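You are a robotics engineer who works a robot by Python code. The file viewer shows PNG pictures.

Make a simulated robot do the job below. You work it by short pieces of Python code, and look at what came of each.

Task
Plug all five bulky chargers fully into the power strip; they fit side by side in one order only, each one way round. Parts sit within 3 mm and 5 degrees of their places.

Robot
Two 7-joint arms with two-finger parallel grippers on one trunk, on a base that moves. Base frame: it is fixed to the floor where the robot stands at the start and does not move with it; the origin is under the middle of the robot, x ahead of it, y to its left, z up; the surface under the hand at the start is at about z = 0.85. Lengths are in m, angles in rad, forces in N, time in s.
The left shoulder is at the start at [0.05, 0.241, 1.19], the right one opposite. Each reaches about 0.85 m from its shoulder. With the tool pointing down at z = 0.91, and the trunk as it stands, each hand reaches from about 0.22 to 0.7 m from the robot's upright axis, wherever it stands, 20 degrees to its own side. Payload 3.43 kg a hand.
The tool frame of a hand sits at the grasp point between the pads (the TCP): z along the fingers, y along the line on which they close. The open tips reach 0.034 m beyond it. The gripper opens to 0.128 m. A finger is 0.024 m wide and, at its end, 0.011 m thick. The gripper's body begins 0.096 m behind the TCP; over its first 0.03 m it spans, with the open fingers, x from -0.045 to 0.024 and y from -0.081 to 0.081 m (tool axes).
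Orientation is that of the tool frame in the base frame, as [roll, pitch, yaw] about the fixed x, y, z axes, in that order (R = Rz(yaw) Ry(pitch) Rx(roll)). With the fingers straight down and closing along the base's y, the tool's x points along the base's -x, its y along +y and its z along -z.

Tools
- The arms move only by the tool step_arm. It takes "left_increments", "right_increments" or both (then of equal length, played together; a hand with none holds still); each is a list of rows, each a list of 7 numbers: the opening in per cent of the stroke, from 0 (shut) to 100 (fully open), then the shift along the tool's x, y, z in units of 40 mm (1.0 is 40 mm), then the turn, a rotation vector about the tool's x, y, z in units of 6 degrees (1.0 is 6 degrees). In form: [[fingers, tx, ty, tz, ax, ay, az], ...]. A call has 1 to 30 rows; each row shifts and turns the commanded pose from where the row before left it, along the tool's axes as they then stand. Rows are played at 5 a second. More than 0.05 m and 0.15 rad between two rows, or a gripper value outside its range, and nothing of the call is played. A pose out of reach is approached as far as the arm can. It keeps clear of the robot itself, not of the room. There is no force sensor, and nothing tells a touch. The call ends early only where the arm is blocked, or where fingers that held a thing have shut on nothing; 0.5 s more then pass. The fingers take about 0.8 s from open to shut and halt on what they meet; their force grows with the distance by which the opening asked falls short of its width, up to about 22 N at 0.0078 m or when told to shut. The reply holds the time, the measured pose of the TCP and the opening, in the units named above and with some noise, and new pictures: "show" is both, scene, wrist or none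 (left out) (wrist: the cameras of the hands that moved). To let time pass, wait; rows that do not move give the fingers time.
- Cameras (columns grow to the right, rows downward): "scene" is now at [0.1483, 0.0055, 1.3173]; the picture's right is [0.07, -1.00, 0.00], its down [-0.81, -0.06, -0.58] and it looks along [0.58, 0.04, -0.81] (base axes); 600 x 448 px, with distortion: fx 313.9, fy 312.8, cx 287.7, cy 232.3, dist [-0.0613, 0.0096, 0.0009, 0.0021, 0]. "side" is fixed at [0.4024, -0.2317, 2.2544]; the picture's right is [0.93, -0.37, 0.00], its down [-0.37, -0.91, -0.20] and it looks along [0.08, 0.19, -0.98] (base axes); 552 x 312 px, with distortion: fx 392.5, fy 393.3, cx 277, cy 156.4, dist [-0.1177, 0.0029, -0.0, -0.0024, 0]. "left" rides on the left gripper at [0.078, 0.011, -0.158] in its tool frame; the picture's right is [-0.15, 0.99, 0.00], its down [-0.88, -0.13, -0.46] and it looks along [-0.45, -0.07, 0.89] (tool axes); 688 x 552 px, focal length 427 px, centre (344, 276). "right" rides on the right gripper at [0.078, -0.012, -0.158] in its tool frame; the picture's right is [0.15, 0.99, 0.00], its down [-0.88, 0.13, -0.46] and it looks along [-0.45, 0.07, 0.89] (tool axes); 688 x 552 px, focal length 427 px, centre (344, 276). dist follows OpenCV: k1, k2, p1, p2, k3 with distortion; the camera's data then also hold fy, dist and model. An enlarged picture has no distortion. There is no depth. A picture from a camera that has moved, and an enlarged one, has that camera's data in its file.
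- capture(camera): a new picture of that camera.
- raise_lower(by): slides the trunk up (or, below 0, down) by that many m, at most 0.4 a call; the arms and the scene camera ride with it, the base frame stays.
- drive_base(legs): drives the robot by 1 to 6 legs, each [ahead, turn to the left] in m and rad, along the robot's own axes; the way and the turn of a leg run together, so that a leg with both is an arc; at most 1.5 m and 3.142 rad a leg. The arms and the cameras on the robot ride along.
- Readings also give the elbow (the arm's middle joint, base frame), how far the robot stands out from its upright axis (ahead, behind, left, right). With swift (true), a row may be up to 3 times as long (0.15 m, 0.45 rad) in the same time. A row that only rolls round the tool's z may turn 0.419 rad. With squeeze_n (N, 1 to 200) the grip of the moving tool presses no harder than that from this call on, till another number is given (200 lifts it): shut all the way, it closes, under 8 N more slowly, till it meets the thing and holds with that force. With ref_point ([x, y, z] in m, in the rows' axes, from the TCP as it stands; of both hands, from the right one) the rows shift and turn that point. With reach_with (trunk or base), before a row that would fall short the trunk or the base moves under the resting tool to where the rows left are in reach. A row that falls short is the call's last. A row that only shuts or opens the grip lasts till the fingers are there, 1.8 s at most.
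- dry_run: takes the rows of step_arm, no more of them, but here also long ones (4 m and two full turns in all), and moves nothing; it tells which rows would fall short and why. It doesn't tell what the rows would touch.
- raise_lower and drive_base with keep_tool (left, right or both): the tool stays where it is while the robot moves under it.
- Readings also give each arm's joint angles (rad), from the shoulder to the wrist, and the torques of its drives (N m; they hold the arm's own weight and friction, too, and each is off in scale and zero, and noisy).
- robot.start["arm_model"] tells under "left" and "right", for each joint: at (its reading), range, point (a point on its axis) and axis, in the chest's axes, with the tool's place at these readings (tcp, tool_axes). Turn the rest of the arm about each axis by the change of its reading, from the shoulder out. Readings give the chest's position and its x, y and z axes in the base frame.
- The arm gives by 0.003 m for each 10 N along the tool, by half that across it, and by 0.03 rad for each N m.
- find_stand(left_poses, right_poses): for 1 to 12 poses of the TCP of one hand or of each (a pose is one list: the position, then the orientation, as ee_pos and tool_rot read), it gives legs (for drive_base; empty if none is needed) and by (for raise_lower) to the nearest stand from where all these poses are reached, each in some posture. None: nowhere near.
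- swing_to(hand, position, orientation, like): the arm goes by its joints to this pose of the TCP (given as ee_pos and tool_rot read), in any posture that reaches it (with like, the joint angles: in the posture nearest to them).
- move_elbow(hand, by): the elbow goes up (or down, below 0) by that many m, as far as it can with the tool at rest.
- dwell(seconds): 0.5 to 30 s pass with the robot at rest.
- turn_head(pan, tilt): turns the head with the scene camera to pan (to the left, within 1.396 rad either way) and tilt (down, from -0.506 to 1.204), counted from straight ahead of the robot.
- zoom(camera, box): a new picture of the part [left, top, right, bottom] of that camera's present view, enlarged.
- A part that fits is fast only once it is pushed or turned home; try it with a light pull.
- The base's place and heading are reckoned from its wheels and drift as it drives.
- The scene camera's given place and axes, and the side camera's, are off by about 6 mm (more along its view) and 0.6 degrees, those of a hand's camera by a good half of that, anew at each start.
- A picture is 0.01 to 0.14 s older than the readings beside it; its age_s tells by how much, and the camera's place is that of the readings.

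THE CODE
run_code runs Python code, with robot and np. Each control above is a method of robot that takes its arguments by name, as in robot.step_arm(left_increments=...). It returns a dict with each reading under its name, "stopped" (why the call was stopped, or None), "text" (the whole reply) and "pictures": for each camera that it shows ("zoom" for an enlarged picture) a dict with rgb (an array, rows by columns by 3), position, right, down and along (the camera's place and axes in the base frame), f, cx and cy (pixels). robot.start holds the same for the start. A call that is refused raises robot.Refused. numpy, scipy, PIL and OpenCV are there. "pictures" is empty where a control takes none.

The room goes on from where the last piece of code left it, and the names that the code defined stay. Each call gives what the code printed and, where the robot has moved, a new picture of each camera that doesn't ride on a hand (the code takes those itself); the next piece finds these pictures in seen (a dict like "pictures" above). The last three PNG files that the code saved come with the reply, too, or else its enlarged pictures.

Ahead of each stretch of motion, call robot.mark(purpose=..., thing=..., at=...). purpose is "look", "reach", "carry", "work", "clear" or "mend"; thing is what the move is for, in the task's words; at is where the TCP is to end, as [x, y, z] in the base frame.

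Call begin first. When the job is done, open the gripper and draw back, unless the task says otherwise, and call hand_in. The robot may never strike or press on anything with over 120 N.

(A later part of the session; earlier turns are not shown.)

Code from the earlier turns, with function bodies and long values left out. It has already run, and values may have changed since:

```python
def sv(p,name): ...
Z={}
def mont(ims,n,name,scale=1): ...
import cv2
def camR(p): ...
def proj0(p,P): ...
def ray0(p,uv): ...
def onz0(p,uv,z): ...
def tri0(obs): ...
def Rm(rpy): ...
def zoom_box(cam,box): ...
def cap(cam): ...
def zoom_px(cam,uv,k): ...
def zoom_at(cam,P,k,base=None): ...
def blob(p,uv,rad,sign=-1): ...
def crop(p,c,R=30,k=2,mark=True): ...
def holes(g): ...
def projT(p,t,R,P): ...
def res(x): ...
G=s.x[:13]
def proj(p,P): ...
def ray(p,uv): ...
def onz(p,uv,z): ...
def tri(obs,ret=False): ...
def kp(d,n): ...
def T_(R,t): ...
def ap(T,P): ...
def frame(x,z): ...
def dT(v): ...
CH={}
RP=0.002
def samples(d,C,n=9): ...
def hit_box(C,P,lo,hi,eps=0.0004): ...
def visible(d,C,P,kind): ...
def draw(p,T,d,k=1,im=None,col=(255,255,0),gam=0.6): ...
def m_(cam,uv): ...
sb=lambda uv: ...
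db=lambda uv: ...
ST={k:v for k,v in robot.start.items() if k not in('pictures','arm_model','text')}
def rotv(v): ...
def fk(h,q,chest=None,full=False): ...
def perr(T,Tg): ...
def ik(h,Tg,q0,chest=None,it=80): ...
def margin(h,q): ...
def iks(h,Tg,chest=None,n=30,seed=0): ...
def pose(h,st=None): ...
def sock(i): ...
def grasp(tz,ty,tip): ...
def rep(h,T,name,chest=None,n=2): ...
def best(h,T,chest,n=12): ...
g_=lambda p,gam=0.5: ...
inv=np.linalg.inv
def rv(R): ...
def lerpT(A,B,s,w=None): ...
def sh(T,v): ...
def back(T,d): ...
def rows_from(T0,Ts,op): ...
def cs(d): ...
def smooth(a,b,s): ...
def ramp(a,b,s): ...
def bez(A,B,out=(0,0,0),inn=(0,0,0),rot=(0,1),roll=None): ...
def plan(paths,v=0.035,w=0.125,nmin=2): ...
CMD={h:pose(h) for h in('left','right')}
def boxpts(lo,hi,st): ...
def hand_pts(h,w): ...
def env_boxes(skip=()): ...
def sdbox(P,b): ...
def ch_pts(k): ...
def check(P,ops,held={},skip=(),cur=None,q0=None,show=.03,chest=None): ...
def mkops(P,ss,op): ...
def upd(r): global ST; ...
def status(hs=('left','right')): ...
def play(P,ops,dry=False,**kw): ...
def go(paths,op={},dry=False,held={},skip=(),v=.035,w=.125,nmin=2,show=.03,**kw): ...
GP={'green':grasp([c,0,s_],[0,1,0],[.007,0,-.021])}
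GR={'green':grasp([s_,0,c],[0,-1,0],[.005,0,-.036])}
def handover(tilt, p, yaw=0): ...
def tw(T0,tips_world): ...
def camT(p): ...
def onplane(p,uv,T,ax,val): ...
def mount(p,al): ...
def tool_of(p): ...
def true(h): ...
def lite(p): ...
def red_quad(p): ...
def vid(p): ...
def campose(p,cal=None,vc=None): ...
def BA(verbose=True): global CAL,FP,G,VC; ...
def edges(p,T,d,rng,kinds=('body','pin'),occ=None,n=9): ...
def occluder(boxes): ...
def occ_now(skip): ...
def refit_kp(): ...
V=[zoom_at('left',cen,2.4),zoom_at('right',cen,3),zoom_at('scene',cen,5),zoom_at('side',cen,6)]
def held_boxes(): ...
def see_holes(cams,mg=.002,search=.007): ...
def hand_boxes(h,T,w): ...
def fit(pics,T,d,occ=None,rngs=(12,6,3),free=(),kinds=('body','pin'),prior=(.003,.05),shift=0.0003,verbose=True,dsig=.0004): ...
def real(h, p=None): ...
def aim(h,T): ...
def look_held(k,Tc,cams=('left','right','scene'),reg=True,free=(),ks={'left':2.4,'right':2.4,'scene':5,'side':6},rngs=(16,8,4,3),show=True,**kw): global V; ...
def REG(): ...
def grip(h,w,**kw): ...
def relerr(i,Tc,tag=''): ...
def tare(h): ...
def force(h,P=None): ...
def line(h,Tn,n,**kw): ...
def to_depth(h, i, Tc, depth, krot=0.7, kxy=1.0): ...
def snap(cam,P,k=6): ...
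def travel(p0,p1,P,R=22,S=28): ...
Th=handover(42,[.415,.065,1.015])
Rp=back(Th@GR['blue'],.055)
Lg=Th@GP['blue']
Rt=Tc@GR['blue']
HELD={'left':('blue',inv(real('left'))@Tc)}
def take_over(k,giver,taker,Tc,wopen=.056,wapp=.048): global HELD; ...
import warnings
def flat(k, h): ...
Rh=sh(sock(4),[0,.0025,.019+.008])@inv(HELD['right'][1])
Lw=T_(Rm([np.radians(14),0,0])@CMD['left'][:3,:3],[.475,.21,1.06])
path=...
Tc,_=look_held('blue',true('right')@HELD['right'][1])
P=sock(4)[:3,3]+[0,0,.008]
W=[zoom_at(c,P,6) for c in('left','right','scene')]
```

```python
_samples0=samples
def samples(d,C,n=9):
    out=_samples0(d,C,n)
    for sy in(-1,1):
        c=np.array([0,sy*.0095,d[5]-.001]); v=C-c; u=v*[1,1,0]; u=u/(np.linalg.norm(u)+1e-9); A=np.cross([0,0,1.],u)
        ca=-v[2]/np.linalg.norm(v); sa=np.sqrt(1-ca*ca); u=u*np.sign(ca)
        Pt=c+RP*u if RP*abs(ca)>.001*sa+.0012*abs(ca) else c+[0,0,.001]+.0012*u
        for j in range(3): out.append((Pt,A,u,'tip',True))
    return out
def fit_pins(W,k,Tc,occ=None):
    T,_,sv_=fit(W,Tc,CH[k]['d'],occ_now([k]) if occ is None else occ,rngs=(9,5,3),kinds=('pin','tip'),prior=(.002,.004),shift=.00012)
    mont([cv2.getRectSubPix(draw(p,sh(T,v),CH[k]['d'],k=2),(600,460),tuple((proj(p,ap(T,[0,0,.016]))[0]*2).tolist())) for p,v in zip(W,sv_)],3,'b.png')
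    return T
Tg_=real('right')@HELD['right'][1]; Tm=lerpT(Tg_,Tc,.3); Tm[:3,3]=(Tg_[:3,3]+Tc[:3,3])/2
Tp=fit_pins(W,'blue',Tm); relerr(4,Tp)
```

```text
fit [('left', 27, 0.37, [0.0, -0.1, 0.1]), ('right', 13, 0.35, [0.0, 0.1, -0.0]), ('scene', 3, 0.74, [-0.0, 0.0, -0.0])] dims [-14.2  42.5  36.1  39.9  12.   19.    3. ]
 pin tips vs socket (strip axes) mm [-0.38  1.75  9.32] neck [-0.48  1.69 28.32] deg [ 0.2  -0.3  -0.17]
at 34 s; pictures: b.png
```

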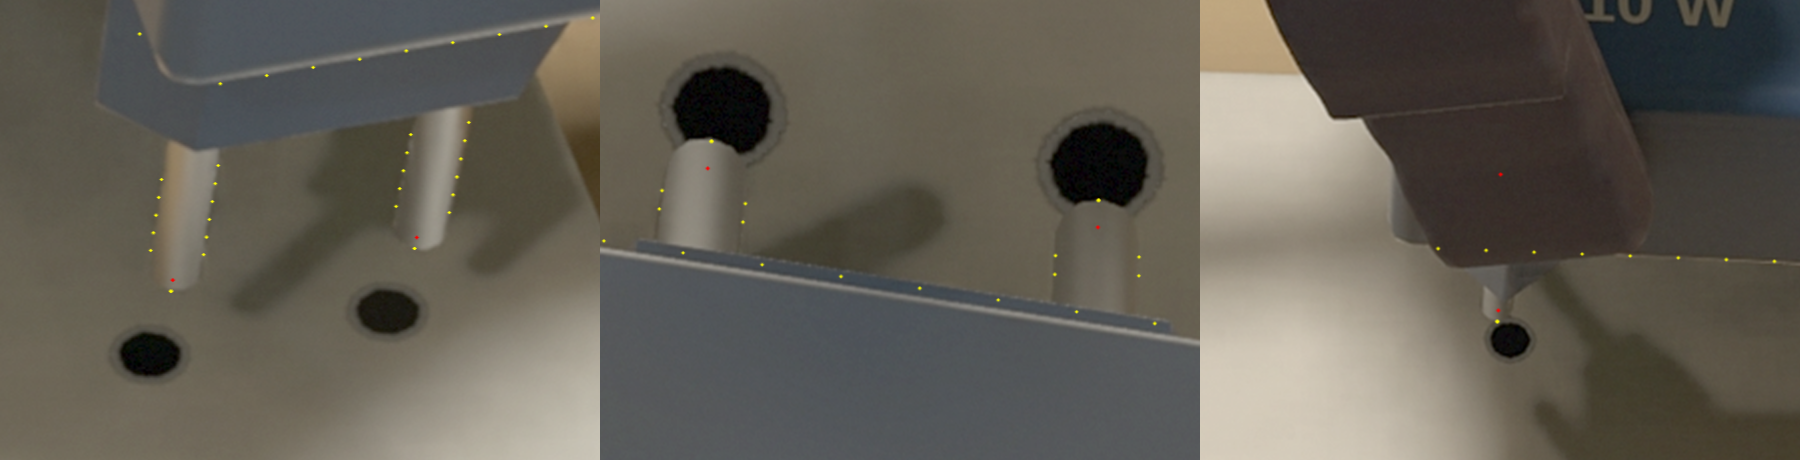

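```python
def enter(k,h,i,Tp,depth=.004,krot=.7,cams=('left','right','scene')):
    global HELD,P,W
    HELD={h:(k,inv(real(h))@Tp)}; tare(h)
    robot.mark(purpose='work',thing=k+' charger',at=(sock(i)@inv(HELD[h][1]))[:3,3].tolist())
    A=to_depth(h,i,Tp,-.0035,krot); Bn=to_depth(h,i,Tp,depth,krot)
    play({h:[lerpT(CMD[h],A,.5),A]+[lerpT(A,Bn,s) for s in(.33,.67,1)]},{h:[0]*5}); force(h)
    see_holes(list(cams)); REG(); relerr(i,real(h)@HELD[h][1],'by grip')
    P=sock(i)[:3,3]+[0,0,.008]; W=[zoom_at(c,P,6) for c in cams]; mont([g_(p,.6) for p in W],3,'b.png',.96)
enter('blue','right',4,Tp)
```

```text
right pos [0.3563, 0.0054, 0.9782] meas-cmd mm [-0.5 -0.8 -1.4] mrad [-4. -3. -3.] w 0.0353 q [1.89, 0.003, -1.822, 1.698, -1.274, 1.562, 0.003] tau [11.72, 2.0, 5.7, -2.02, 0.04, -0.03, -0.01]
clock 35.0 chest [0.0004, 0.0001, 1.1896] stopped None
{"right joints allow a turn about the tool's z of": [3.142, -2.967]}
  force by the hand N [-0.   1.  -0.2]
left ['s2f', 'r2f', 's2n', 'r2n', 's3f', 'r3f', 's3n', 'r3n', 'r4f', 'r4n', 'r5f', 'r5n'] dropped 0 offset mm [-1.33  1.22]
right ['s3f', 'r3f', 's3n', 'r3n', 'r4f', 'r4n', 'r5f', 'r5n'] dropped 0 offset mm [-0.27 -1.06]
  reg left 12 [ 0.8 -0.6 -1.2  1.1  1.6 -0.3] max 0.3
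  reg right 8 [-0.1  1.1  0.1  0.4  1.2  0.4] max 0.3
by grip pin tips vs socket (strip axes) mm [-0.01 -0.12 -4.78] neck [-0.09 -0.12 14.22] deg [ 0.   -0.22 -0.16]
at 35 s; pictures: scene, side, b.png
```

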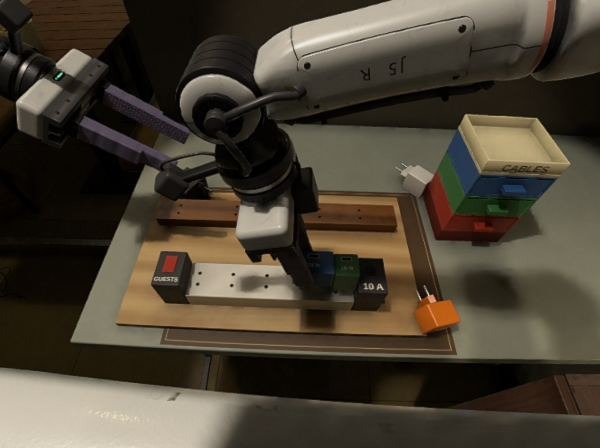

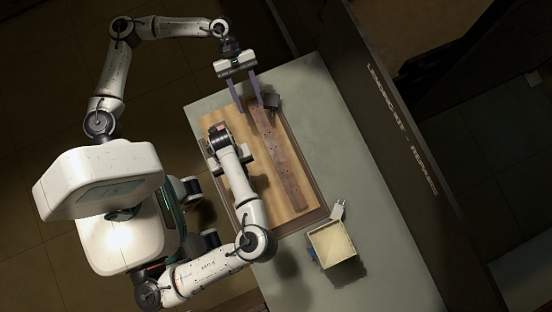

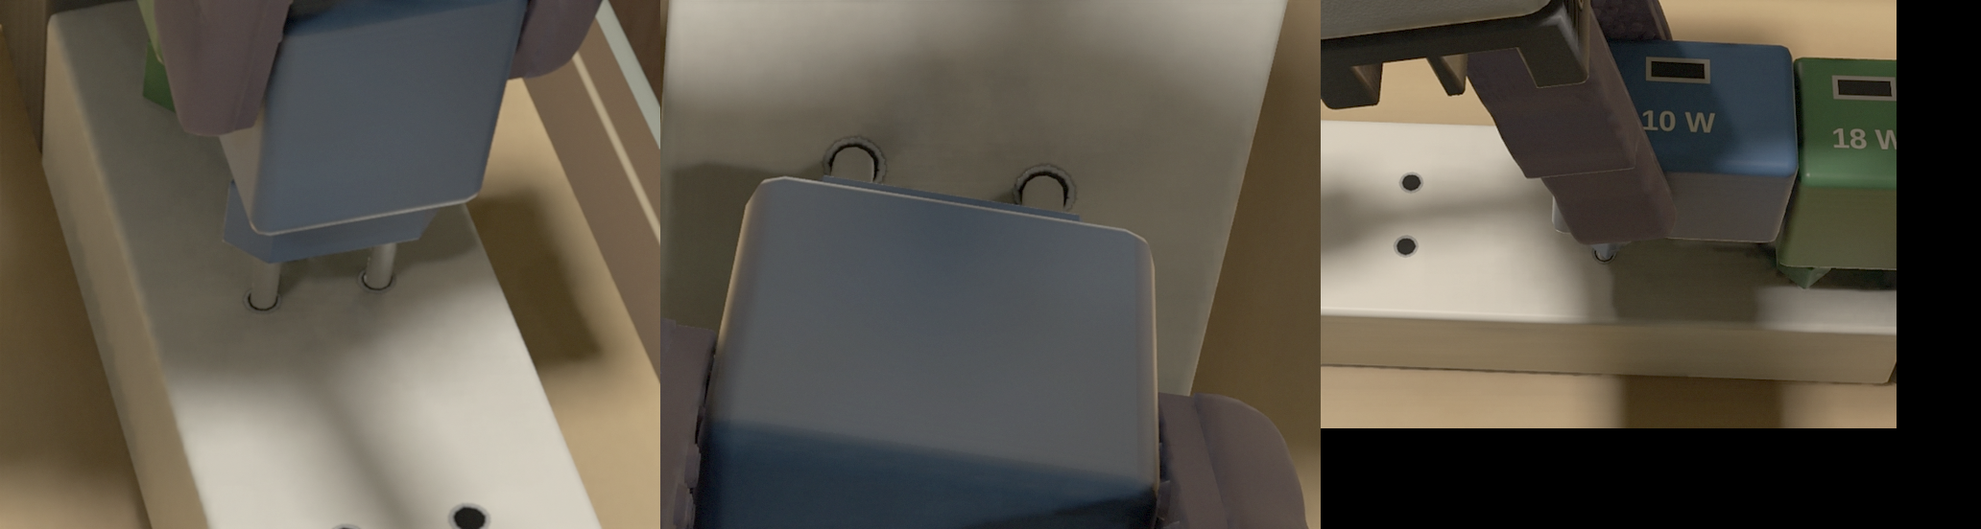

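```python
def press_pull(k,h,i,obs,feat,cams=('left','right','scene')):
    global W
    Tc=real(h)@HELD[h][1]; gap=Tc[2,3]-sock(i)[2,3]; off=pose(h)[2,3]-CMD[h][2,3]
    line(h,sh(CMD[h],[0,0,-gap-.007]),7); F=force(h)
    see_holes(list(cams)); REG(); e,_=relerr(i,real(h)@HELD[h][1],'by grip')
    A1=zoom_at(obs,feat,6); W=[zoom_at(c,P,6) for c in cams]; mont([g_(p,.6) for p in W],3,'b.png',.96)
    if e[2]>-.0175 or ST['stopped']: print('HALT not seated'); return
    z1=pose(h)[2,3]; up=z1-CMD[h][2,3]-off+.0015
    line(h,sh(CMD[h],[0,0,up]),3); force(h)
    A2=snap(obs,feat); print('travel under pull',travel(A1,A2,feat),'hand rose mm',round((pose(h)[2,3]-z1)*1000,2))
    mont([g_(A1,.6),g_(A2,.6)],2,'a.png',1.2)
press_pull('blue','right',4,'left',ap(sock(4),[-.012,-.016,-.012]))
```

```text
right pos [0.3561, 0.0064, 0.9634] meas-cmd mm [-0.7  0.2  5. ] mrad [-4. -3. -1.] w 0.0353 q [1.864, -0.003, -1.843, 1.695, -1.299, 1.541, 0.007] tau [6.04, -0.38, 2.1, -0.46, 0.29, -1.15, 0.08]
clock 36.6 chest [-0.0011, -0.0011, 1.1896] stopped None
{"right joints allow a turn about the tool's z of": [3.142, -2.967]}
  force by the hand N [ -1.3   0.6 -17.1]
left ['s2f', 'r2f', 's2n', 'r2n', 's3f', 'r3f', 's3n', 'r3n', 'r4f', 'r4n', 'r5f', 'r5n'] dropped 0 offset mm [1.94 0.7 ]
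right ['s3f', 'r3f', 's3n', 'r3n', 'r4f', 'r4n', 'r5f', 'r5n'] dropped 0 offset mm [ 1.38 -1.08]
scene ['s1f', 's1n', 's2f', 's2n', 'r5f', 'r5n'] dropped 0 offset mm [-0.04 -0.03]
  reg right 8 [-0.9  1.3  0.5  1.3 -0.7 -0.1] max 0.4
  reg left 12 [-1.2 -0.5  0.   0.5 -1.9  0.2] max 0.4
  reg scene 6 [ 0.  0.  0. -0.  0.  0.] max 0.2
by grip pin tips vs socket (strip axes) mm [  0.08   0.14 -19.28] neck [ 0.04  0.13 -0.28] deg [ 0.02 -0.13 -0.09]
right pos [0.3563, 0.0061, 0.9637] meas-cmd mm [-0.5 -0.1 -2.6] mrad [ 1. -2.  3.] w 0.0352 q [1.866, 0.002, -1.84, 1.702, -1.299, 1.539, 0.009] tau [15.08, 1.8, 8.16, -1.75, 0.45, 0.78, 0.0]
clock 38.0 chest [0.0005, 0.0001, 1.1885] stopped None
{"right joints allow a turn about the tool's z of": [3.142, -2.967]}
  force by the hand N [-1.6  1.2 11.1]
left ['s2f', 'r2f', 's2n', 'r2n', 's3f', 'r3f', 's3n', 'r3n', 'r4f', 'r4n', 'r5f', 'r5n'] dropped 0 offset mm [0.   0.85]
  reg left 12 [-0.1 -0.3 -0.1  1.3  0.3 -0.6] max 0.4
travel under pull (0.32, array([ 0. , -1.6]), 0.984) hand rose mm 0.3
at 38 s; pictures: scene, side, b.png, a.png
```

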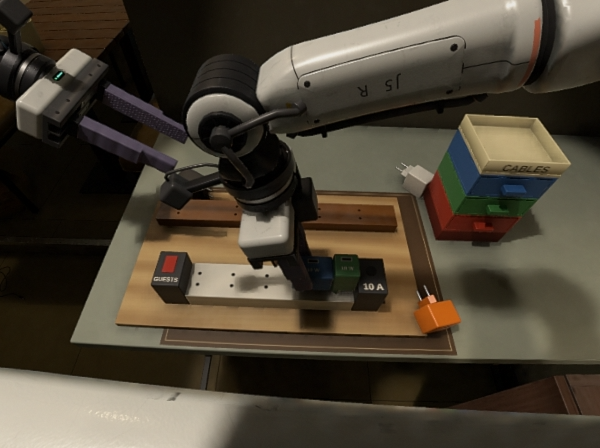

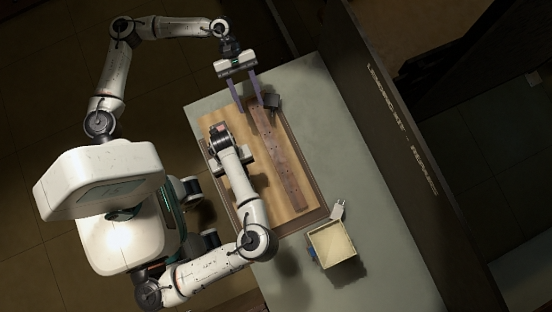

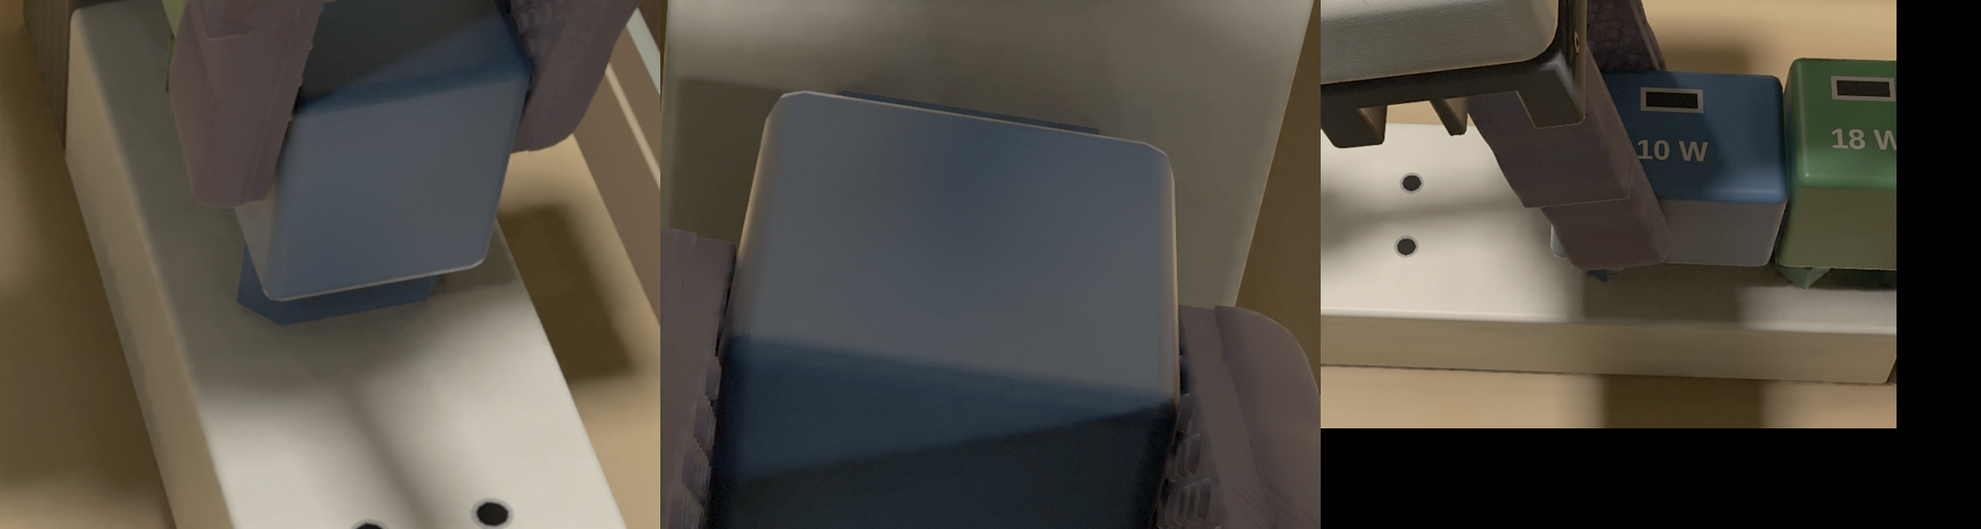

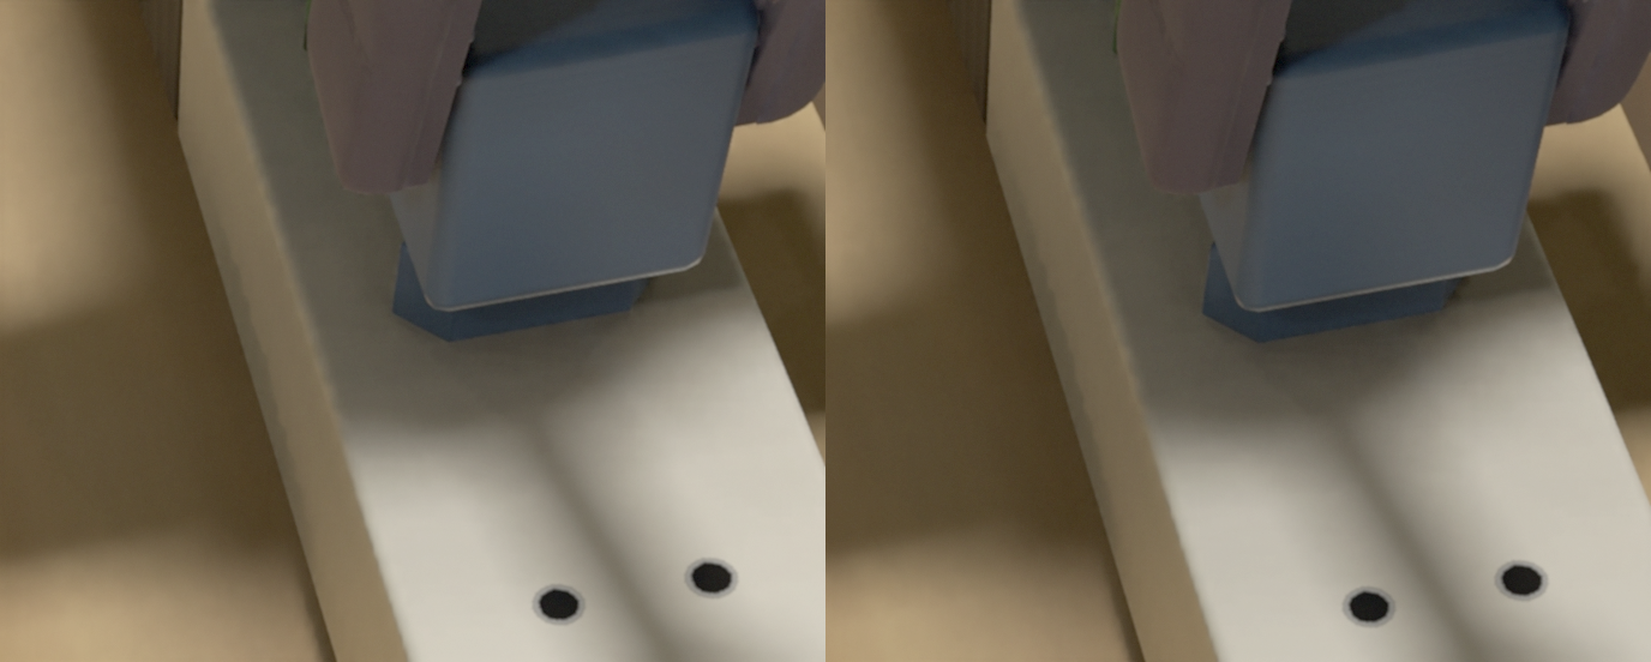

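```python
def release(k,h,i,dz):
    global HELD
    robot.mark(purpose='clear',thing=k+' charger',at=ST[h+'_ee_pos'])
    Tn=sh(CMD[h],[0,0,-dz]); play({h:[Tn,Tn]},{h:[0,.056]}); force(h)
    HELD={}; CH[k]['T']=sock(i)
release('blue','right',4,.0022)
Tk,dk=look_held('black',CH['black']['T'],cams=('right','scene','side'),shift=[.001,.0003,.0003]); print(Tk,(Tk-CH['black']['T'])[:3,3])
TS=T_(Rm([0,0,G[3]]),G[:3]); iTS=inv(TS); zr=G[2]+G[6]
for p,us in[(Z['side_black'],[(174,110),(265,308),(93,144)]),(Z['left_black'],[(604,41),(10,142)]),(Z['scene_black'],[(135,327),(590,342)])]:
    print([(ap(iTS,onz(p,u,zr))*1000).round(1) for u in us])
```

```text
right pos [0.3556, 0.0067, 0.9632] meas-cmd mm [-1.2  0.5 -0.9] mrad [-1. -1. -2.] w 0.0562 q [1.864, -0.002, -1.841, 1.7, -1.299, 1.538, 0.01] tau [11.52, 1.41, 5.24, -2.0, 0.06, 0.27, 0.03]
clock 39.7 chest [0.0003, -0.0004, 1.1902] stopped None
{"right joints allow a turn about the tool's z of": [3.142, -2.967]}
  force by the hand N [-0.2  0.1 -0.7]
right ['s3f', 's3n', 'r3n', 'r4f', 'r4n', 'r5f'] dropped 0 offset mm [-0.2  -0.76]
scene ['s1f', 's1n', 's2f', 's2n', 'r5f', 'r5n'] dropped 0 offset mm [-0.05 -0.04]
  reg right 6 [ 0.   0.6 -0.3  0.   0.1  1.3] max 0.2
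  reg scene 6 [ 0.   0.  -0.1 -0.1  0.1  0.3] max 0.3
  fit [('right', 0, None, [0.0, -0.0, 0.0]), ('scene', 50, 0.4, [0.0, -0.0, -0.0]), ('side', 66, 0.24, [-0.0, 0.0, 0.0])] dims [-20.04  36.33  36.42  51.25  12.    19.     3.  ]
[[-0.8793 -0.0259 -0.4756  0.5505]
 [ 0.4753  0.017  -0.8797  0.1967]
 [ 0.0309 -0.9995 -0.0027  0.881 ]
 [ 0.      0.      0.      1.    ]] [-0.0002 -0.0001  0.0004]
[array([173.8, 213.1, -14.4]), array([173.1,  91.9, -14.4]), array([126.5, 213.4, -14.4])]
[array([173.4, 213.9, -14.4]), array([173.5, 109.7, -14.4])]
[array([173.1, 213.9, -14.4]), array([172.6,  70.5, -14.4])]
at 40 s; pictures: scene, side, a.png
```

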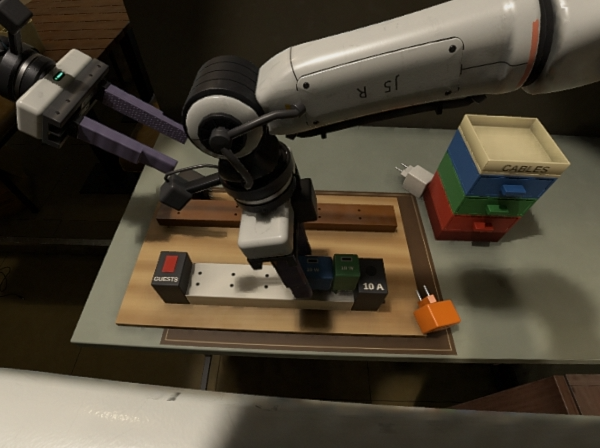

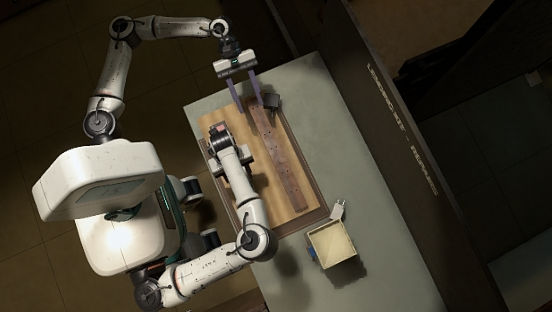

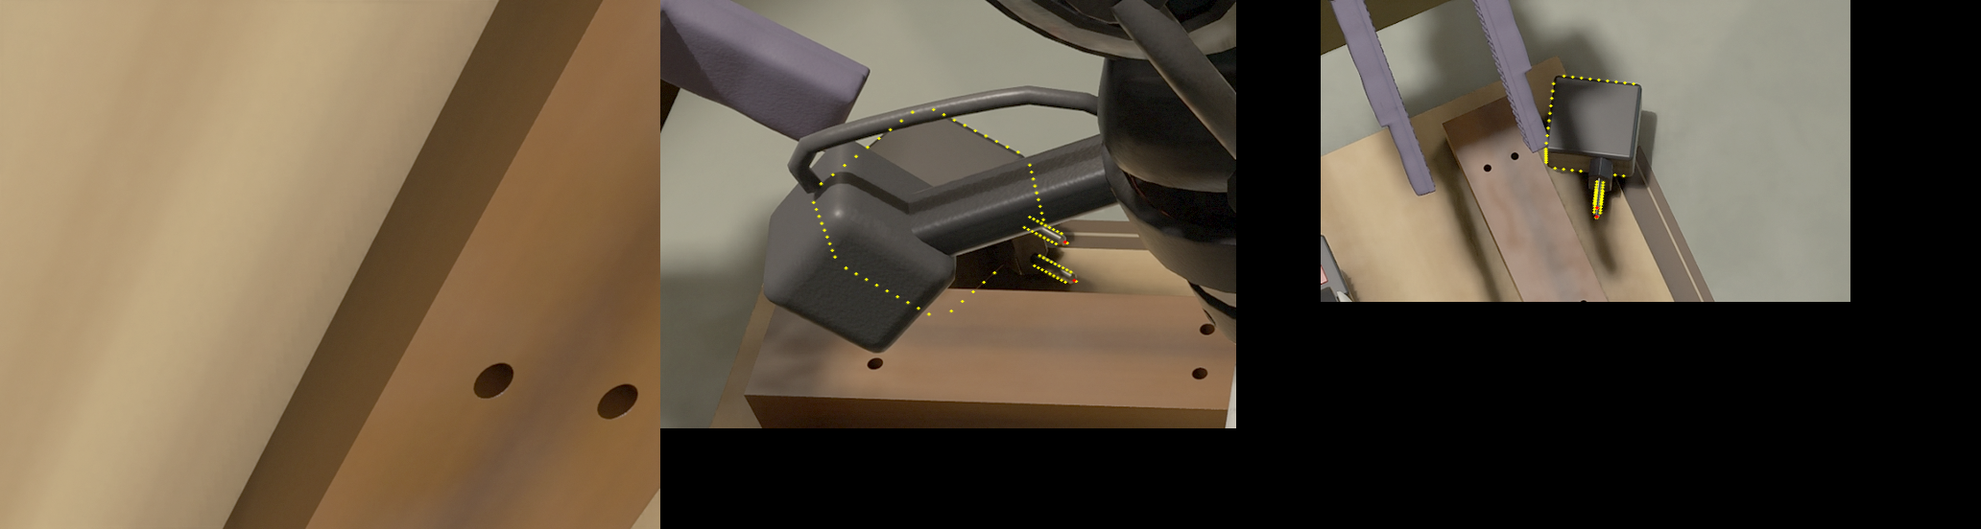

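```python
_env0=env_boxes
def env_boxes(skip=()):
    B=_env0(skip); TS=B['rack'][0]; B['rack']=(TS,[.1265,-.226,-.04],[.1735,.214,-.0144]); B['guests']=(TS,[-.029,.1203,-.04],[.029,.163,.031]); B['10A']=(TS,[-.029,-.175,-.04],[.029,-.1315,.031]); B['board']=(TS,[-.064,-.247,-.048],[.2165,.232,-.038])
    TB=T_(Rm([0,0,.038]),[*BOX0[:2],G[2]-.048]); B['drawers']=(TB,[0,-.12,0],[.11,0,BOX0[2]-G[2]+.048]); B['knobs']=(TB,[-.02,-.08,0],[0,-.04,.17]); return B
BOX0=tri([sb((497,288)),db((1252,233))]); print(BOX0,tri([sb((403,108)),db((1415,159))]))
Tk=CH['black']['T']; zc=Tk[:3,2]*[1,1,0]; CH['black']['T']=T_(frame(np.cross([0,0,-1.],zc),zc),Tk[:3,3]); print(CH['black']['T'])
for ph,zt,yt in[(0,-.052,.008),(0,-.055,.008),(10,-.051,.006),(-10,-.056,.006)]:
    c,s_=cs(ph); g=grasp([0,c,s_],[1,0,0],[.008,yt,zt]); print(ph,zt,yt); check({'left':[CH['black']['T']@g]},{'left':[.068]},cur={'left':CMD['left'],'right':Rp})
GP['black']=grasp([0,1,0],[1,0,0],[.0075,.006,-.054])
c,s_=cs(20); GR['black']=grasp([s_,0,c],[0,-1,0],[.011,0,-.033])
def handover2(yaw,tip,p):
    R=Rm([0,0,np.radians(yaw)])@frame([0,-1,0],[0,0,-1]); return T_(R@Rm([np.radians(tip),0,0]),p)
Tpick=CH['black']['T']@GP['black']; pre=back(Tpick,.05)
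for yaw in(45,60,75,90):
    Th=handover2(yaw,45,[.44,.08,1.03]); Lg=Th@GP['black']; Rt=Th@GR['black']; Rp=back(Rt,.06)
    print(yaw,Lg[:3,2].round(2),Rt[:3,2].round(2))
    f=bez(Tpick,Lg,out=[0,0,.12],roll=-1); Ls=[pre,Tpick]+[f(s) for s in np.linspace(.1,1,10)]
    Rs=[sh(CMD['right'],[0,0,.06])]+[Rp]*10+[Rt]
    print(robot.dry_run(left_increments=rows_from(CMD['left'],Ls,.06),right_increments=rows_from(CMD['right'],Rs,.05))['text'])
    q=check({'left':Ls,'right':Rs},{'left':[.0565]*12,'right':[.048]*12},skip=['black'],show=.05); print(q)
```

```text
[ 0.4852 -0.248   1.0497] [ 0.5943 -0.2448  1.0484]
[[-0.8761 -0.     -0.4821  0.5508]
 [ 0.4821  0.     -0.8761  0.1967]
 [ 0.     -1.      0.      0.8806]
 [ 0.      0.      0.      1.    ]]
0 -0.052 0.008
  rows 1 | left finger-rack 2@0; left finger-black 6@0; left finger-board 10@0; left finger-table 20@0
0 -0.055 0.008
  rows 1 | left finger-rack 3@0; left finger-black 6@0; left finger-board 10@0; left finger-table 20@0
10 -0.051 0.006
  rows 1 | left finger-rack 1@0; left finger-black 6@0; left finger-board 10@0; left finger-table 20@0
-10 -0.056 0.006
  rows 1 | left finger-rack 3@0; left finger-black 6@0; left finger-board 10@0; left finger-table 20@0
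45 [-0.5  -0.5  -0.71] [ 0.71  0.23 -0.66]
every row is in reach
  rows 12 | Lfinger-Rfinger 7@11; left finger-rack 8@1; left finger-board 12@1; left finger-table 22@1; right finger-blue 37@0; right finger-green 45@0
{'left': array([ 1.7459,  0.5219, -1.6477,  1.3122, -0.6409,  1.6039,  1.6075]), 'right': array([ 2.1549,  0.1548, -1.828 ,  2.2285, -2.0591,  1.2928,  0.0316])}
60 [-0.35 -0.61 -0.71] [ 0.63  0.4  -0.66]
every row is in reach
  rows 12 | Lfinger-Rfinger 7@11; left finger-rack 8@1; left finger-board 12@1; left finger-table 22@1; right finger-blue 37@0; right finger-green 45@0
{'left': array([ 1.7498,  0.6526, -1.6344,  1.4869, -0.6796,  1.395 ,  1.8337]), 'right': array([ 2.0105,  0.3877, -1.7809,  2.2846, -2.1707,  1.1363, -0.3258])}
75 [-0.18 -0.68 -0.71] [ 0.5   0.55 -0.66]
every row is in reach
  rows 12 | Lfinger-Rfinger 7@11; left finger-rack 8@1; left finger-board 12@1; left finger-table 22@1; right finger-blue 37@0; right finger-green 45@0
{'left': array([ 1.7549,  0.7705, -1.6213,  1.6635, -0.7704,  1.1909,  2.093 ]), 'right': array([ 1.8759,  0.5742, -1.7104,  2.2457, -2.0938,  0.9232, -0.7908])}
90 [-0.   -0.71 -0.71] [ 0.34  0.66 -0.66]
every row is in reach
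  rows 12 | Lfinger-Rfinger 7@11; left finger-rack 8@1; left finger-board 12@1; left finger-table 22@1; right finger-blue 37@0; right finger-green 45@0
{'left': array([ 1.7618,  0.867 , -1.6089,  1.8352, -0.9321,  1.0102,  2.4143]), 'right': array([ 1.7904,  0.6665, -1.6606,  2.1202, -1.7829,  0.7447, -1.3767])}
at 40 s; pictures: scene, side
```

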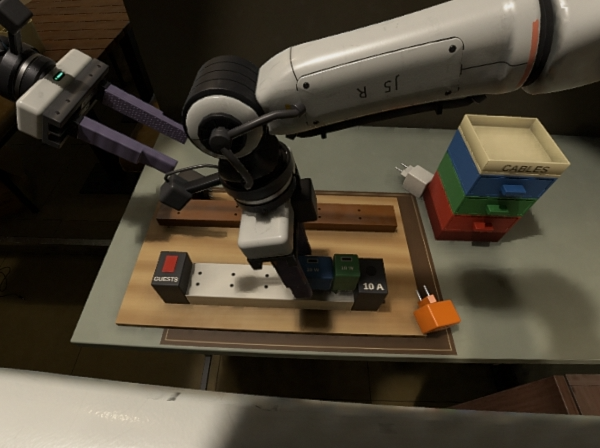

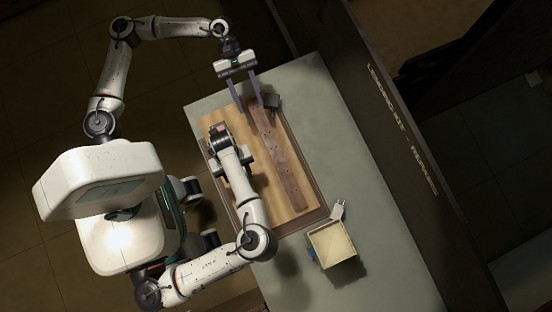

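```python
Th=handover2(82,42,[.465,.085,1.025]); Lg=Th@GP['black']; Rt=Th@GR['black']; Rp=back(Rt,.07)
path={'left':bez(CMD['left'],pre,inn=-.05*pre[:3,2],rot=(0,.9)),'right':bez(CMD['right'],Rp,out=[0,.012,.085],rot=(.15,1))}
go(path,{'left':.072},dry=True,show=.04)
f=bez(Tpick,Lg,out=[0,0,.12],inn=[.03,.06,0],roll=-1,rot=(.12,1)); P_,ss=plan({'left':f}); check(P_,{'left':[.0565]*len(ss)},held={'left':('black',inv(GP['black']))},cur={'left':Tpick,'right':Rp},q0={'left':ik('left',Tpick,ST['left_joint angles'])[0],'right':np.array(ST['right_joint angles'])},show=.04)
robot.mark(purpose='reach',thing='black charger',at=Tpick[:3,3].tolist())
r=go(path,{'left':.072})
Tk,dk=look_held('black',CH['black']['T'],cams=('left','scene','right'),shift=[.0007,.0003,.0007],free=(0,1,2,3)); print(Tk,(Tk-CH['black']['T'])[:3,3])
```

```text
rows 16 | right finger-blue 9@0; left finger-black 27@15; right finger-green 32@0; left finger-rack 39@15
  q {'left': array([ 1.65,  0.62, -1.7 ,  1.24, -1.48,  1.52, -1.46]), 'right': array([ 1.85,  0.72, -1.51,  2.2 , -1.73,  0.98, -1.24])}
  dry: every row is in reach
  rows 32 | left load-rack 3@0; left finger-rack 8@0; left load-board 14@0; left load-table 24@0; left finger-board 26@0; Lfinger-Rfinger 29@31; Lload-Rfinger 33@31; left finger-table 36@0
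left pos [0.5703, 0.2473, 0.9568] meas-cmd mm [ 0.1 -0.3 -1.8] mrad [-7.  1. -2.] w 0.0724 q [1.656, 0.616, -1.709, 1.236, -1.471, 1.506, -1.463] tau [15.99, -0.64, 5.73, -0.57, 0.03, 0.09, -0.01]
right pos [0.4287, 0.0006, 1.1212] meas-cmd mm [ 0.2 -1.2 -0.9] mrad [-2. -0. -2.] w 0.0562 q [1.845, 0.723, -1.503, 2.203, -1.737, 0.993, -1.239] tau [10.72, -0.03, 5.86, -2.02, -0.41, -0.5, 0.04]
clock 43.4 chest [0.0004, -0.0004, 1.1905] stopped None
{"left joints allow a turn about the tool's z of": [1.396, -4.538], "right joints allow a turn about the tool's z of": [4.363, -1.745]}
left ['r1f', 'r1n'] dropped 0 offset mm [-0.02  0.33]
scene ['s1f', 'r1f', 's1n', 'r1n', 's2f', 'r2f', 's2n', 'r2n', 's3f', 'r3f', 's3n', 'r3n', 'r4f', 'r4n', 'r5f', 'r5n'] dropped 0 offset mm [-0.02  0.08]
right ['r1f', 'r1n', 'r2f', 'r2n', 'r3f', 'r3n', 'r4f', 'r4n', 'r5f', 'r5n'] dropped 0 offset mm [0.26 0.45]
  reg right 10 [-0.3 -0.3  0.4  0.5 -0.6  1.2] max 0.2
  reg scene 16 [ 0.  -0.   0.1  0.1 -0.   0.1] max 0.3
  reg left 2 [-0.  -0.2 -0.1  0.5 -0.1  0.2] max 0.1
  fit [('left', 87, 0.19, [0.0, -0.3, -0.0]), ('scene', 78, 0.29, [-0.0, 0.0, -0.0]), ('right', 76, 0.16, [0.0, 0.0, 0.1])] dims [-19.74  36.24  36.34  51.48  12.    19.     3.  ]
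[[-0.8758  0.0005 -0.4827  0.5501]
 [ 0.4827 -0.0008 -0.8758  0.1965]
 [-0.0008 -1.      0.0005  0.8816]
 [ 0.      0.      0.      1.    ]] [-0.0007 -0.0002  0.001 ]
at 43 s; pictures: scene, side, a.png
```

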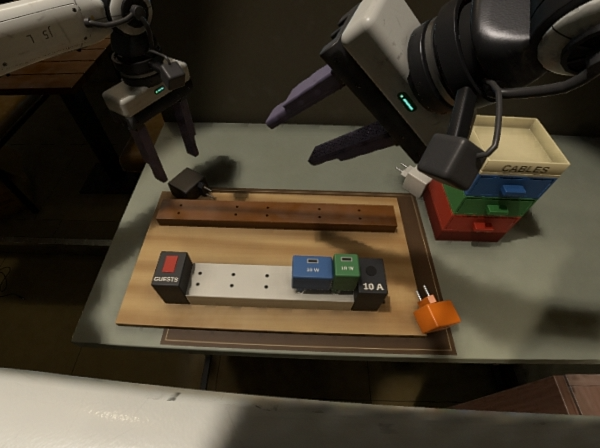

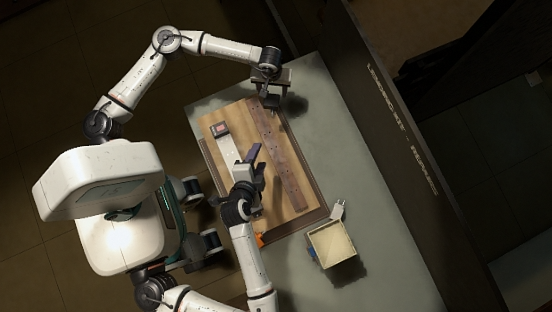

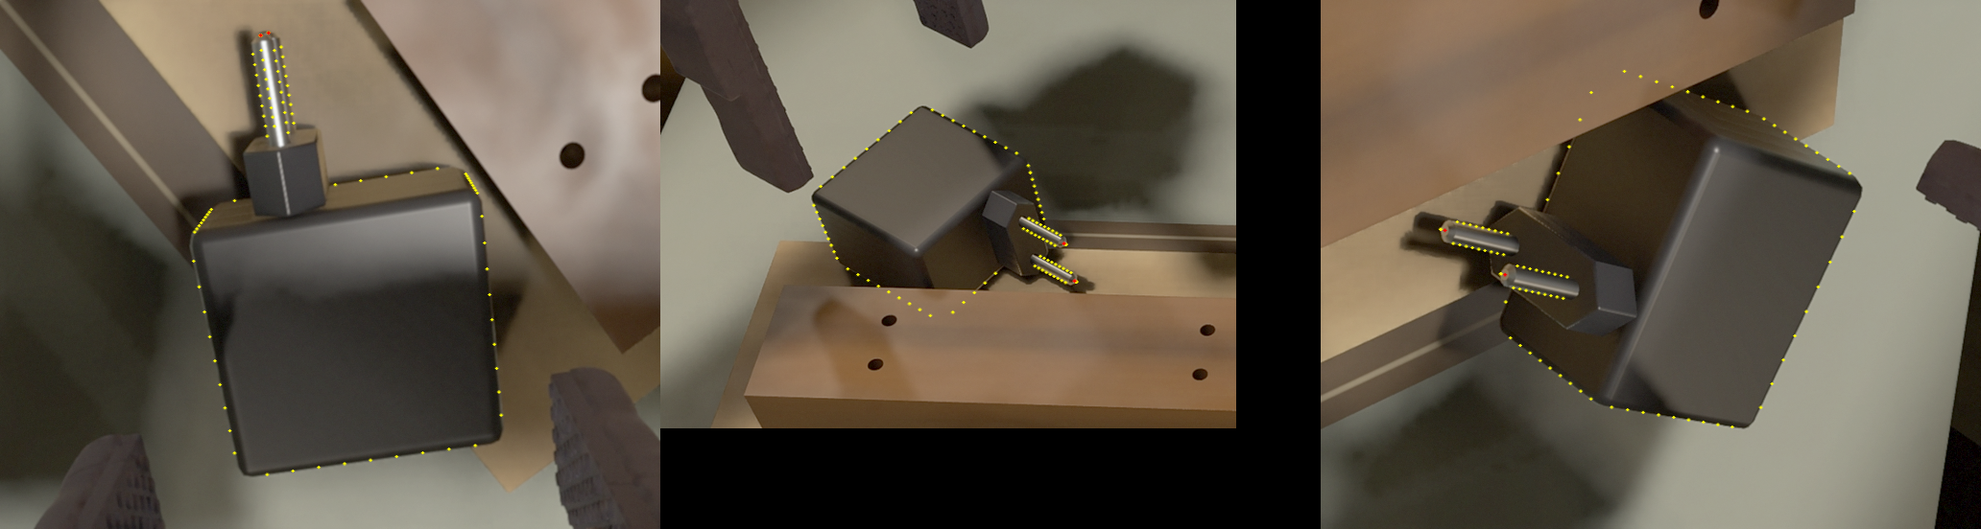

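```python
CH['black']={'T':Tk,'d':dk}; GP['black']=grasp([0,1,0],[1,0,0],[.008,.006,-.054]); Tpick=Tk@GP['black']
r=go({'left':bez(CMD['left'],aim('left',Tpick))},{'left':(.066,0,.1)},v=.016)
Tk2,_=look_held('black',Tk,cams=('left','scene','right'),shift=[.001,.0003,.001])
Tl,_,_=fit(V[:1],Tk2,dk,occ_now(['black']),rngs=(14,6,3),prior=(.002,.005),shift=1e-5)
e=perr(GP['black'],inv(Tl)@real('left'))*1000; print('grip error',e.round(1),'moved',(Tk2-Tk)[:3,3]*1000)
cpx=proj(V[0],ap(Tk2,[.008,-.018,-.05]))[0].astype(int); col=V[0]['rgb'][cpx[1],cpx[0]].astype(int); print(col)
if np.abs(e[:3]).max()<2.5 and np.abs((Tk2-Tk)[:3,3]).max()<.001 and not ST['stopped']:
    r=grip('left',0); HELD={'left':('black',inv(GP['black']))}
    Lg=Th@GP['black']
    path={'left':bez(CMD['left'],Lg,out=[0.003,0,.13],inn=[.03,.06,0],roll=-1,rot=(.08,1))}
    go(path,dry=True,held=HELD,show=.04,w=.145)
```

```text
left pos [0.5696, 0.2491, 0.9081] meas-cmd mm [ 0.4 -0.6 -0.9] mrad [ 1. -0.  0.] w 0.0667 q [1.576, 0.613, -1.731, 1.23, -1.515, 1.424, -1.459] tau [15.98, 0.31, 5.78, 0.14, -0.06, -0.01, 0.03]
clock 44.8 chest [0.0003, -0.0004, 1.1905] stopped None
{"left joints allow a turn about the tool's z of": [1.396, -4.363]}
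left ['r1f', 'r1n'] dropped 0 offset mm [0.42 0.06]
scene ['s1f', 'r1f', 's1n', 'r1n', 's2f', 'r2f', 's2n', 'r2n', 's3f', 'r3f', 's3n', 'r3n', 'r4f', 'r4n', 'r5f', 'r5n'] dropped 0 offset mm [0.05 0.03]
right ['r1f', 'r1n', 'r2f', 'r2n', 'r3f', 'r3n', 'r4f', 'r4n', 'r5f', 'r5n'] dropped 0 offset mm [0.12 0.07]
  reg scene 16 [-0.  -0.  -0.  -0.  -0.   0.1] max 0.6
  reg right 10 [-0.2 -0.1  0.3 -0.3 -0.6  1.4] max 0.2
  reg left 2 [-0.2 -0.3  0.6  0.2 -0.9  0.8] max 0.5
  fit [('left', 87, 0.23, [0.3, -0.3, 0.3]), ('scene', 67, 0.42, [-0.1, 0.0, -0.0]), ('right', 77, 0.22, [0.3, 0.0, -0.1])] dims [-19.74  36.24  36.34  51.48  12.    19.     3.  ]
  fit [('left', 87, 0.27, [0.0, -0.0, 0.0])] dims [-19.74  36.24  36.34  51.48  12.    19.     3.  ]
grip error [ 0.5 -0.7 -0.3 -0.   1.4 -5.7] moved [-0.2189 -0.002   0.0237]
[30 28 23]
left pos [0.5697, 0.249, 0.9079] meas-cmd mm [ 0.5 -0.7 -1.1] mrad [ 0. -1.  0.] w 0.0559 q [1.574, 0.613, -1.731, 1.232, -1.517, 1.422, -1.459] tau [15.82, 0.02, 5.72, -0.22, 0.02, 0.06, -0.01]
clock 45.8 chest [0.0003, -0.0004, 1.1905] stopped None
{"left joints allow a turn about the tool's z of": [1.396, -4.363]}
  rows 28 | left load-rack 3@0; left load-board 14@0; left finger-rack 17@0; left load-table 24@0; left finger-board 27@0; Lfinger-Rfinger 29@27; Lload-Rfinger 33@27; left finger-table 36@0
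  q {'left': array([ 1.8 ,  0.79, -1.74,  1.63, -0.69,  1.08,  2.06])}
  dry: every row is in reach
at 46 s; pictures: scene, side, a.png
```

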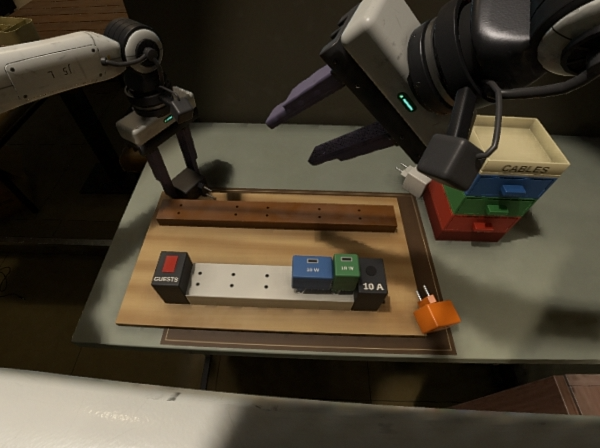

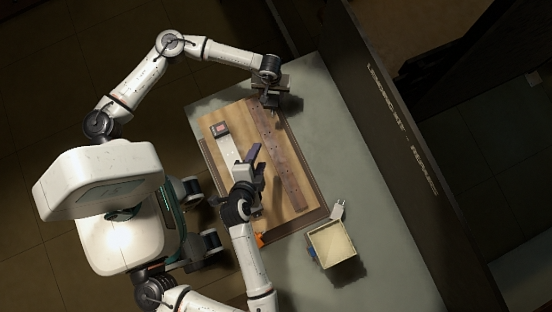

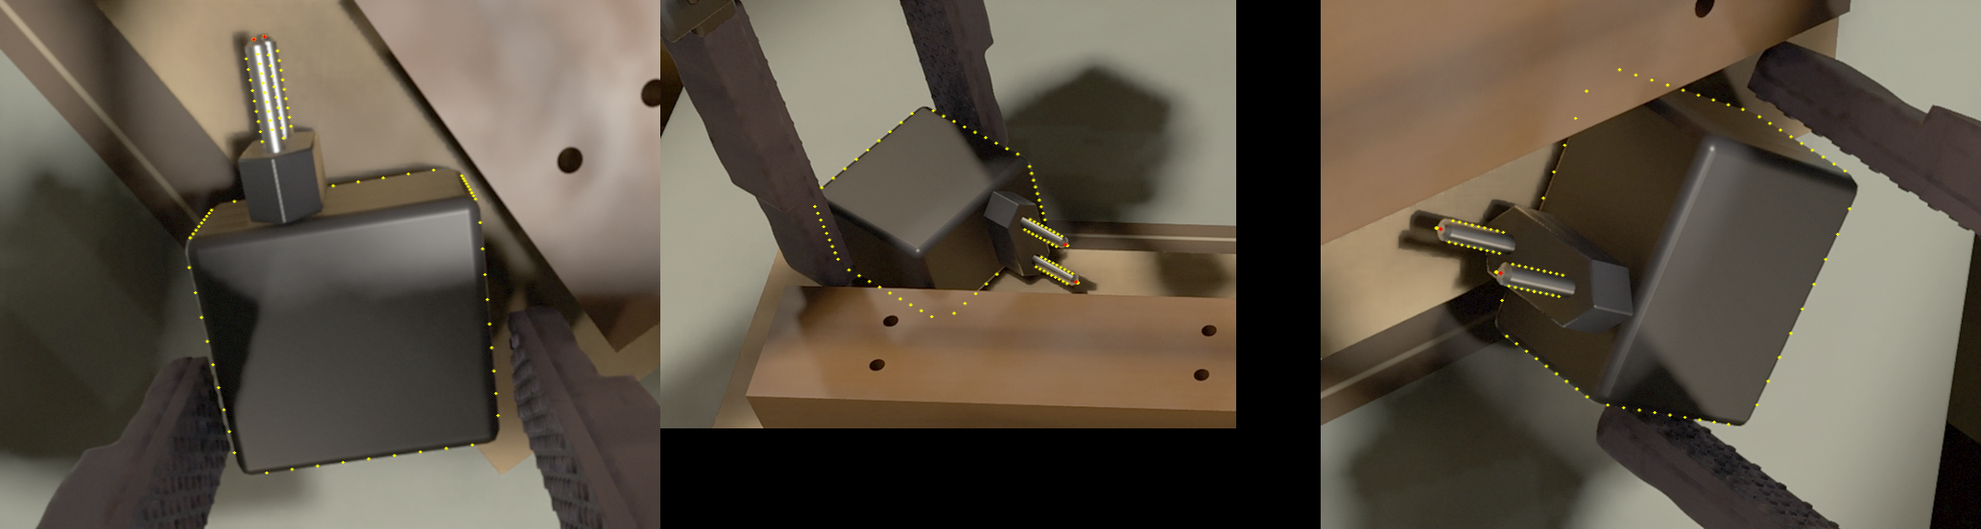

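```python
path={'left':bez(CMD['left'],Lg,out=[0.008,0,.13],inn=[.03,.06,0],roll=-1,rot=(.09,1))}
robot.mark(purpose='carry',thing='black charger',at=Lg[:3,3].tolist())
r=go(path,w=.143)
Tc,dk=look_held('black',true('left')@HELD['left'][1],shift=[.001,.0005,.0003])
print('left grip error',(perr(GP['black'],inv(Tc)@real('left'))*1000).round(1)); print(perr(Th,Tc)*1000)
HELD={'left':('black',inv(real('left'))@Tc)}
go({'right':bez(CMD['right'],aim('right',Tc@GR['black']))},{'right':.048},v=.02,dry=True,held=HELD)
check({'left':[real('left')]*4,'right':[back(Tc@GR['black'],d) for d in(.03,.02,.01,0)]},{'left':[.056]*4,'right':[.05]*4},skip=['black'])
```

```text
left pos [0.4711, 0.0695, 1.0823] meas-cmd mm [ 0.3  0.8 -1.6] mrad [-5. -2. -0.] w 0.0559 q [1.82, 0.794, -1.765, 1.628, -0.672, 1.066, 2.04] tau [13.44, -0.71, 7.05, -1.22, 0.72, -0.37, -0.03]
clock 51.9 chest [0.0002, 0.0006, 1.1914] stopped None
{"left joints allow a turn about the tool's z of": [5.236, -1.396]}
left ['s3f', 's3n', 'r4f', 'r4n', 'r5f', 'r5n'] dropped 0 offset mm [-0.18 -0.22]
right ['r1f', 'r1n', 'r2f', 'r2n', 'r3f', 'r3n', 'r4f', 'r4n', 'r5f', 'r5n'] dropped 0 offset mm [0.07 0.08]
scene ['s1f', 'r1f', 's1n', 'r1n', 's2f', 'r2f', 's2n', 'r2n', 's3f', 'r3f', 's3n', 'r3n', 'r4f', 'r4n', 'r5f', 'r5n'] dropped 0 offset mm [-0.03 -0.03]
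  reg scene 16 [ 0.   0.  -0.1 -0.   0.   0. ] max 0.4
  reg left 6 [ 0.4 -0.2  0.9  0.2  0.  -0.8] max 0.3
  reg right 10 [-0.2 -0.1  0.2 -0.1 -0.4  1.4] max 0.3
  fit [('left', 82, 0.25, [-0.3, -0.7, -1.4]), ('right', 42, 0.31, [-0.1, -0.1, 0.1]), ('scene', 61, 0.21, [0.0, 0.1, 0.1])] dims [-19.74  36.24  36.34  51.48  12.    19.     3.  ]
left grip error [ 0.1 -0.1 -0.3  5.8  2.5 -5.2]
[-0.424  -0.4388  0.2063 -8.917   2.9823 -2.6299]
  rows 6 | Lfinger-Rfinger 1@5; Lload-Rfinger 5@5
  q {'right': array([ 1.74,  0.56, -1.59,  2.07, -1.91,  0.93, -1.19])}
  dry: every row is in reach
  rows 4 | Lfinger-Rfinger 6@0
at 52 s; pictures: scene, side, a.png
```

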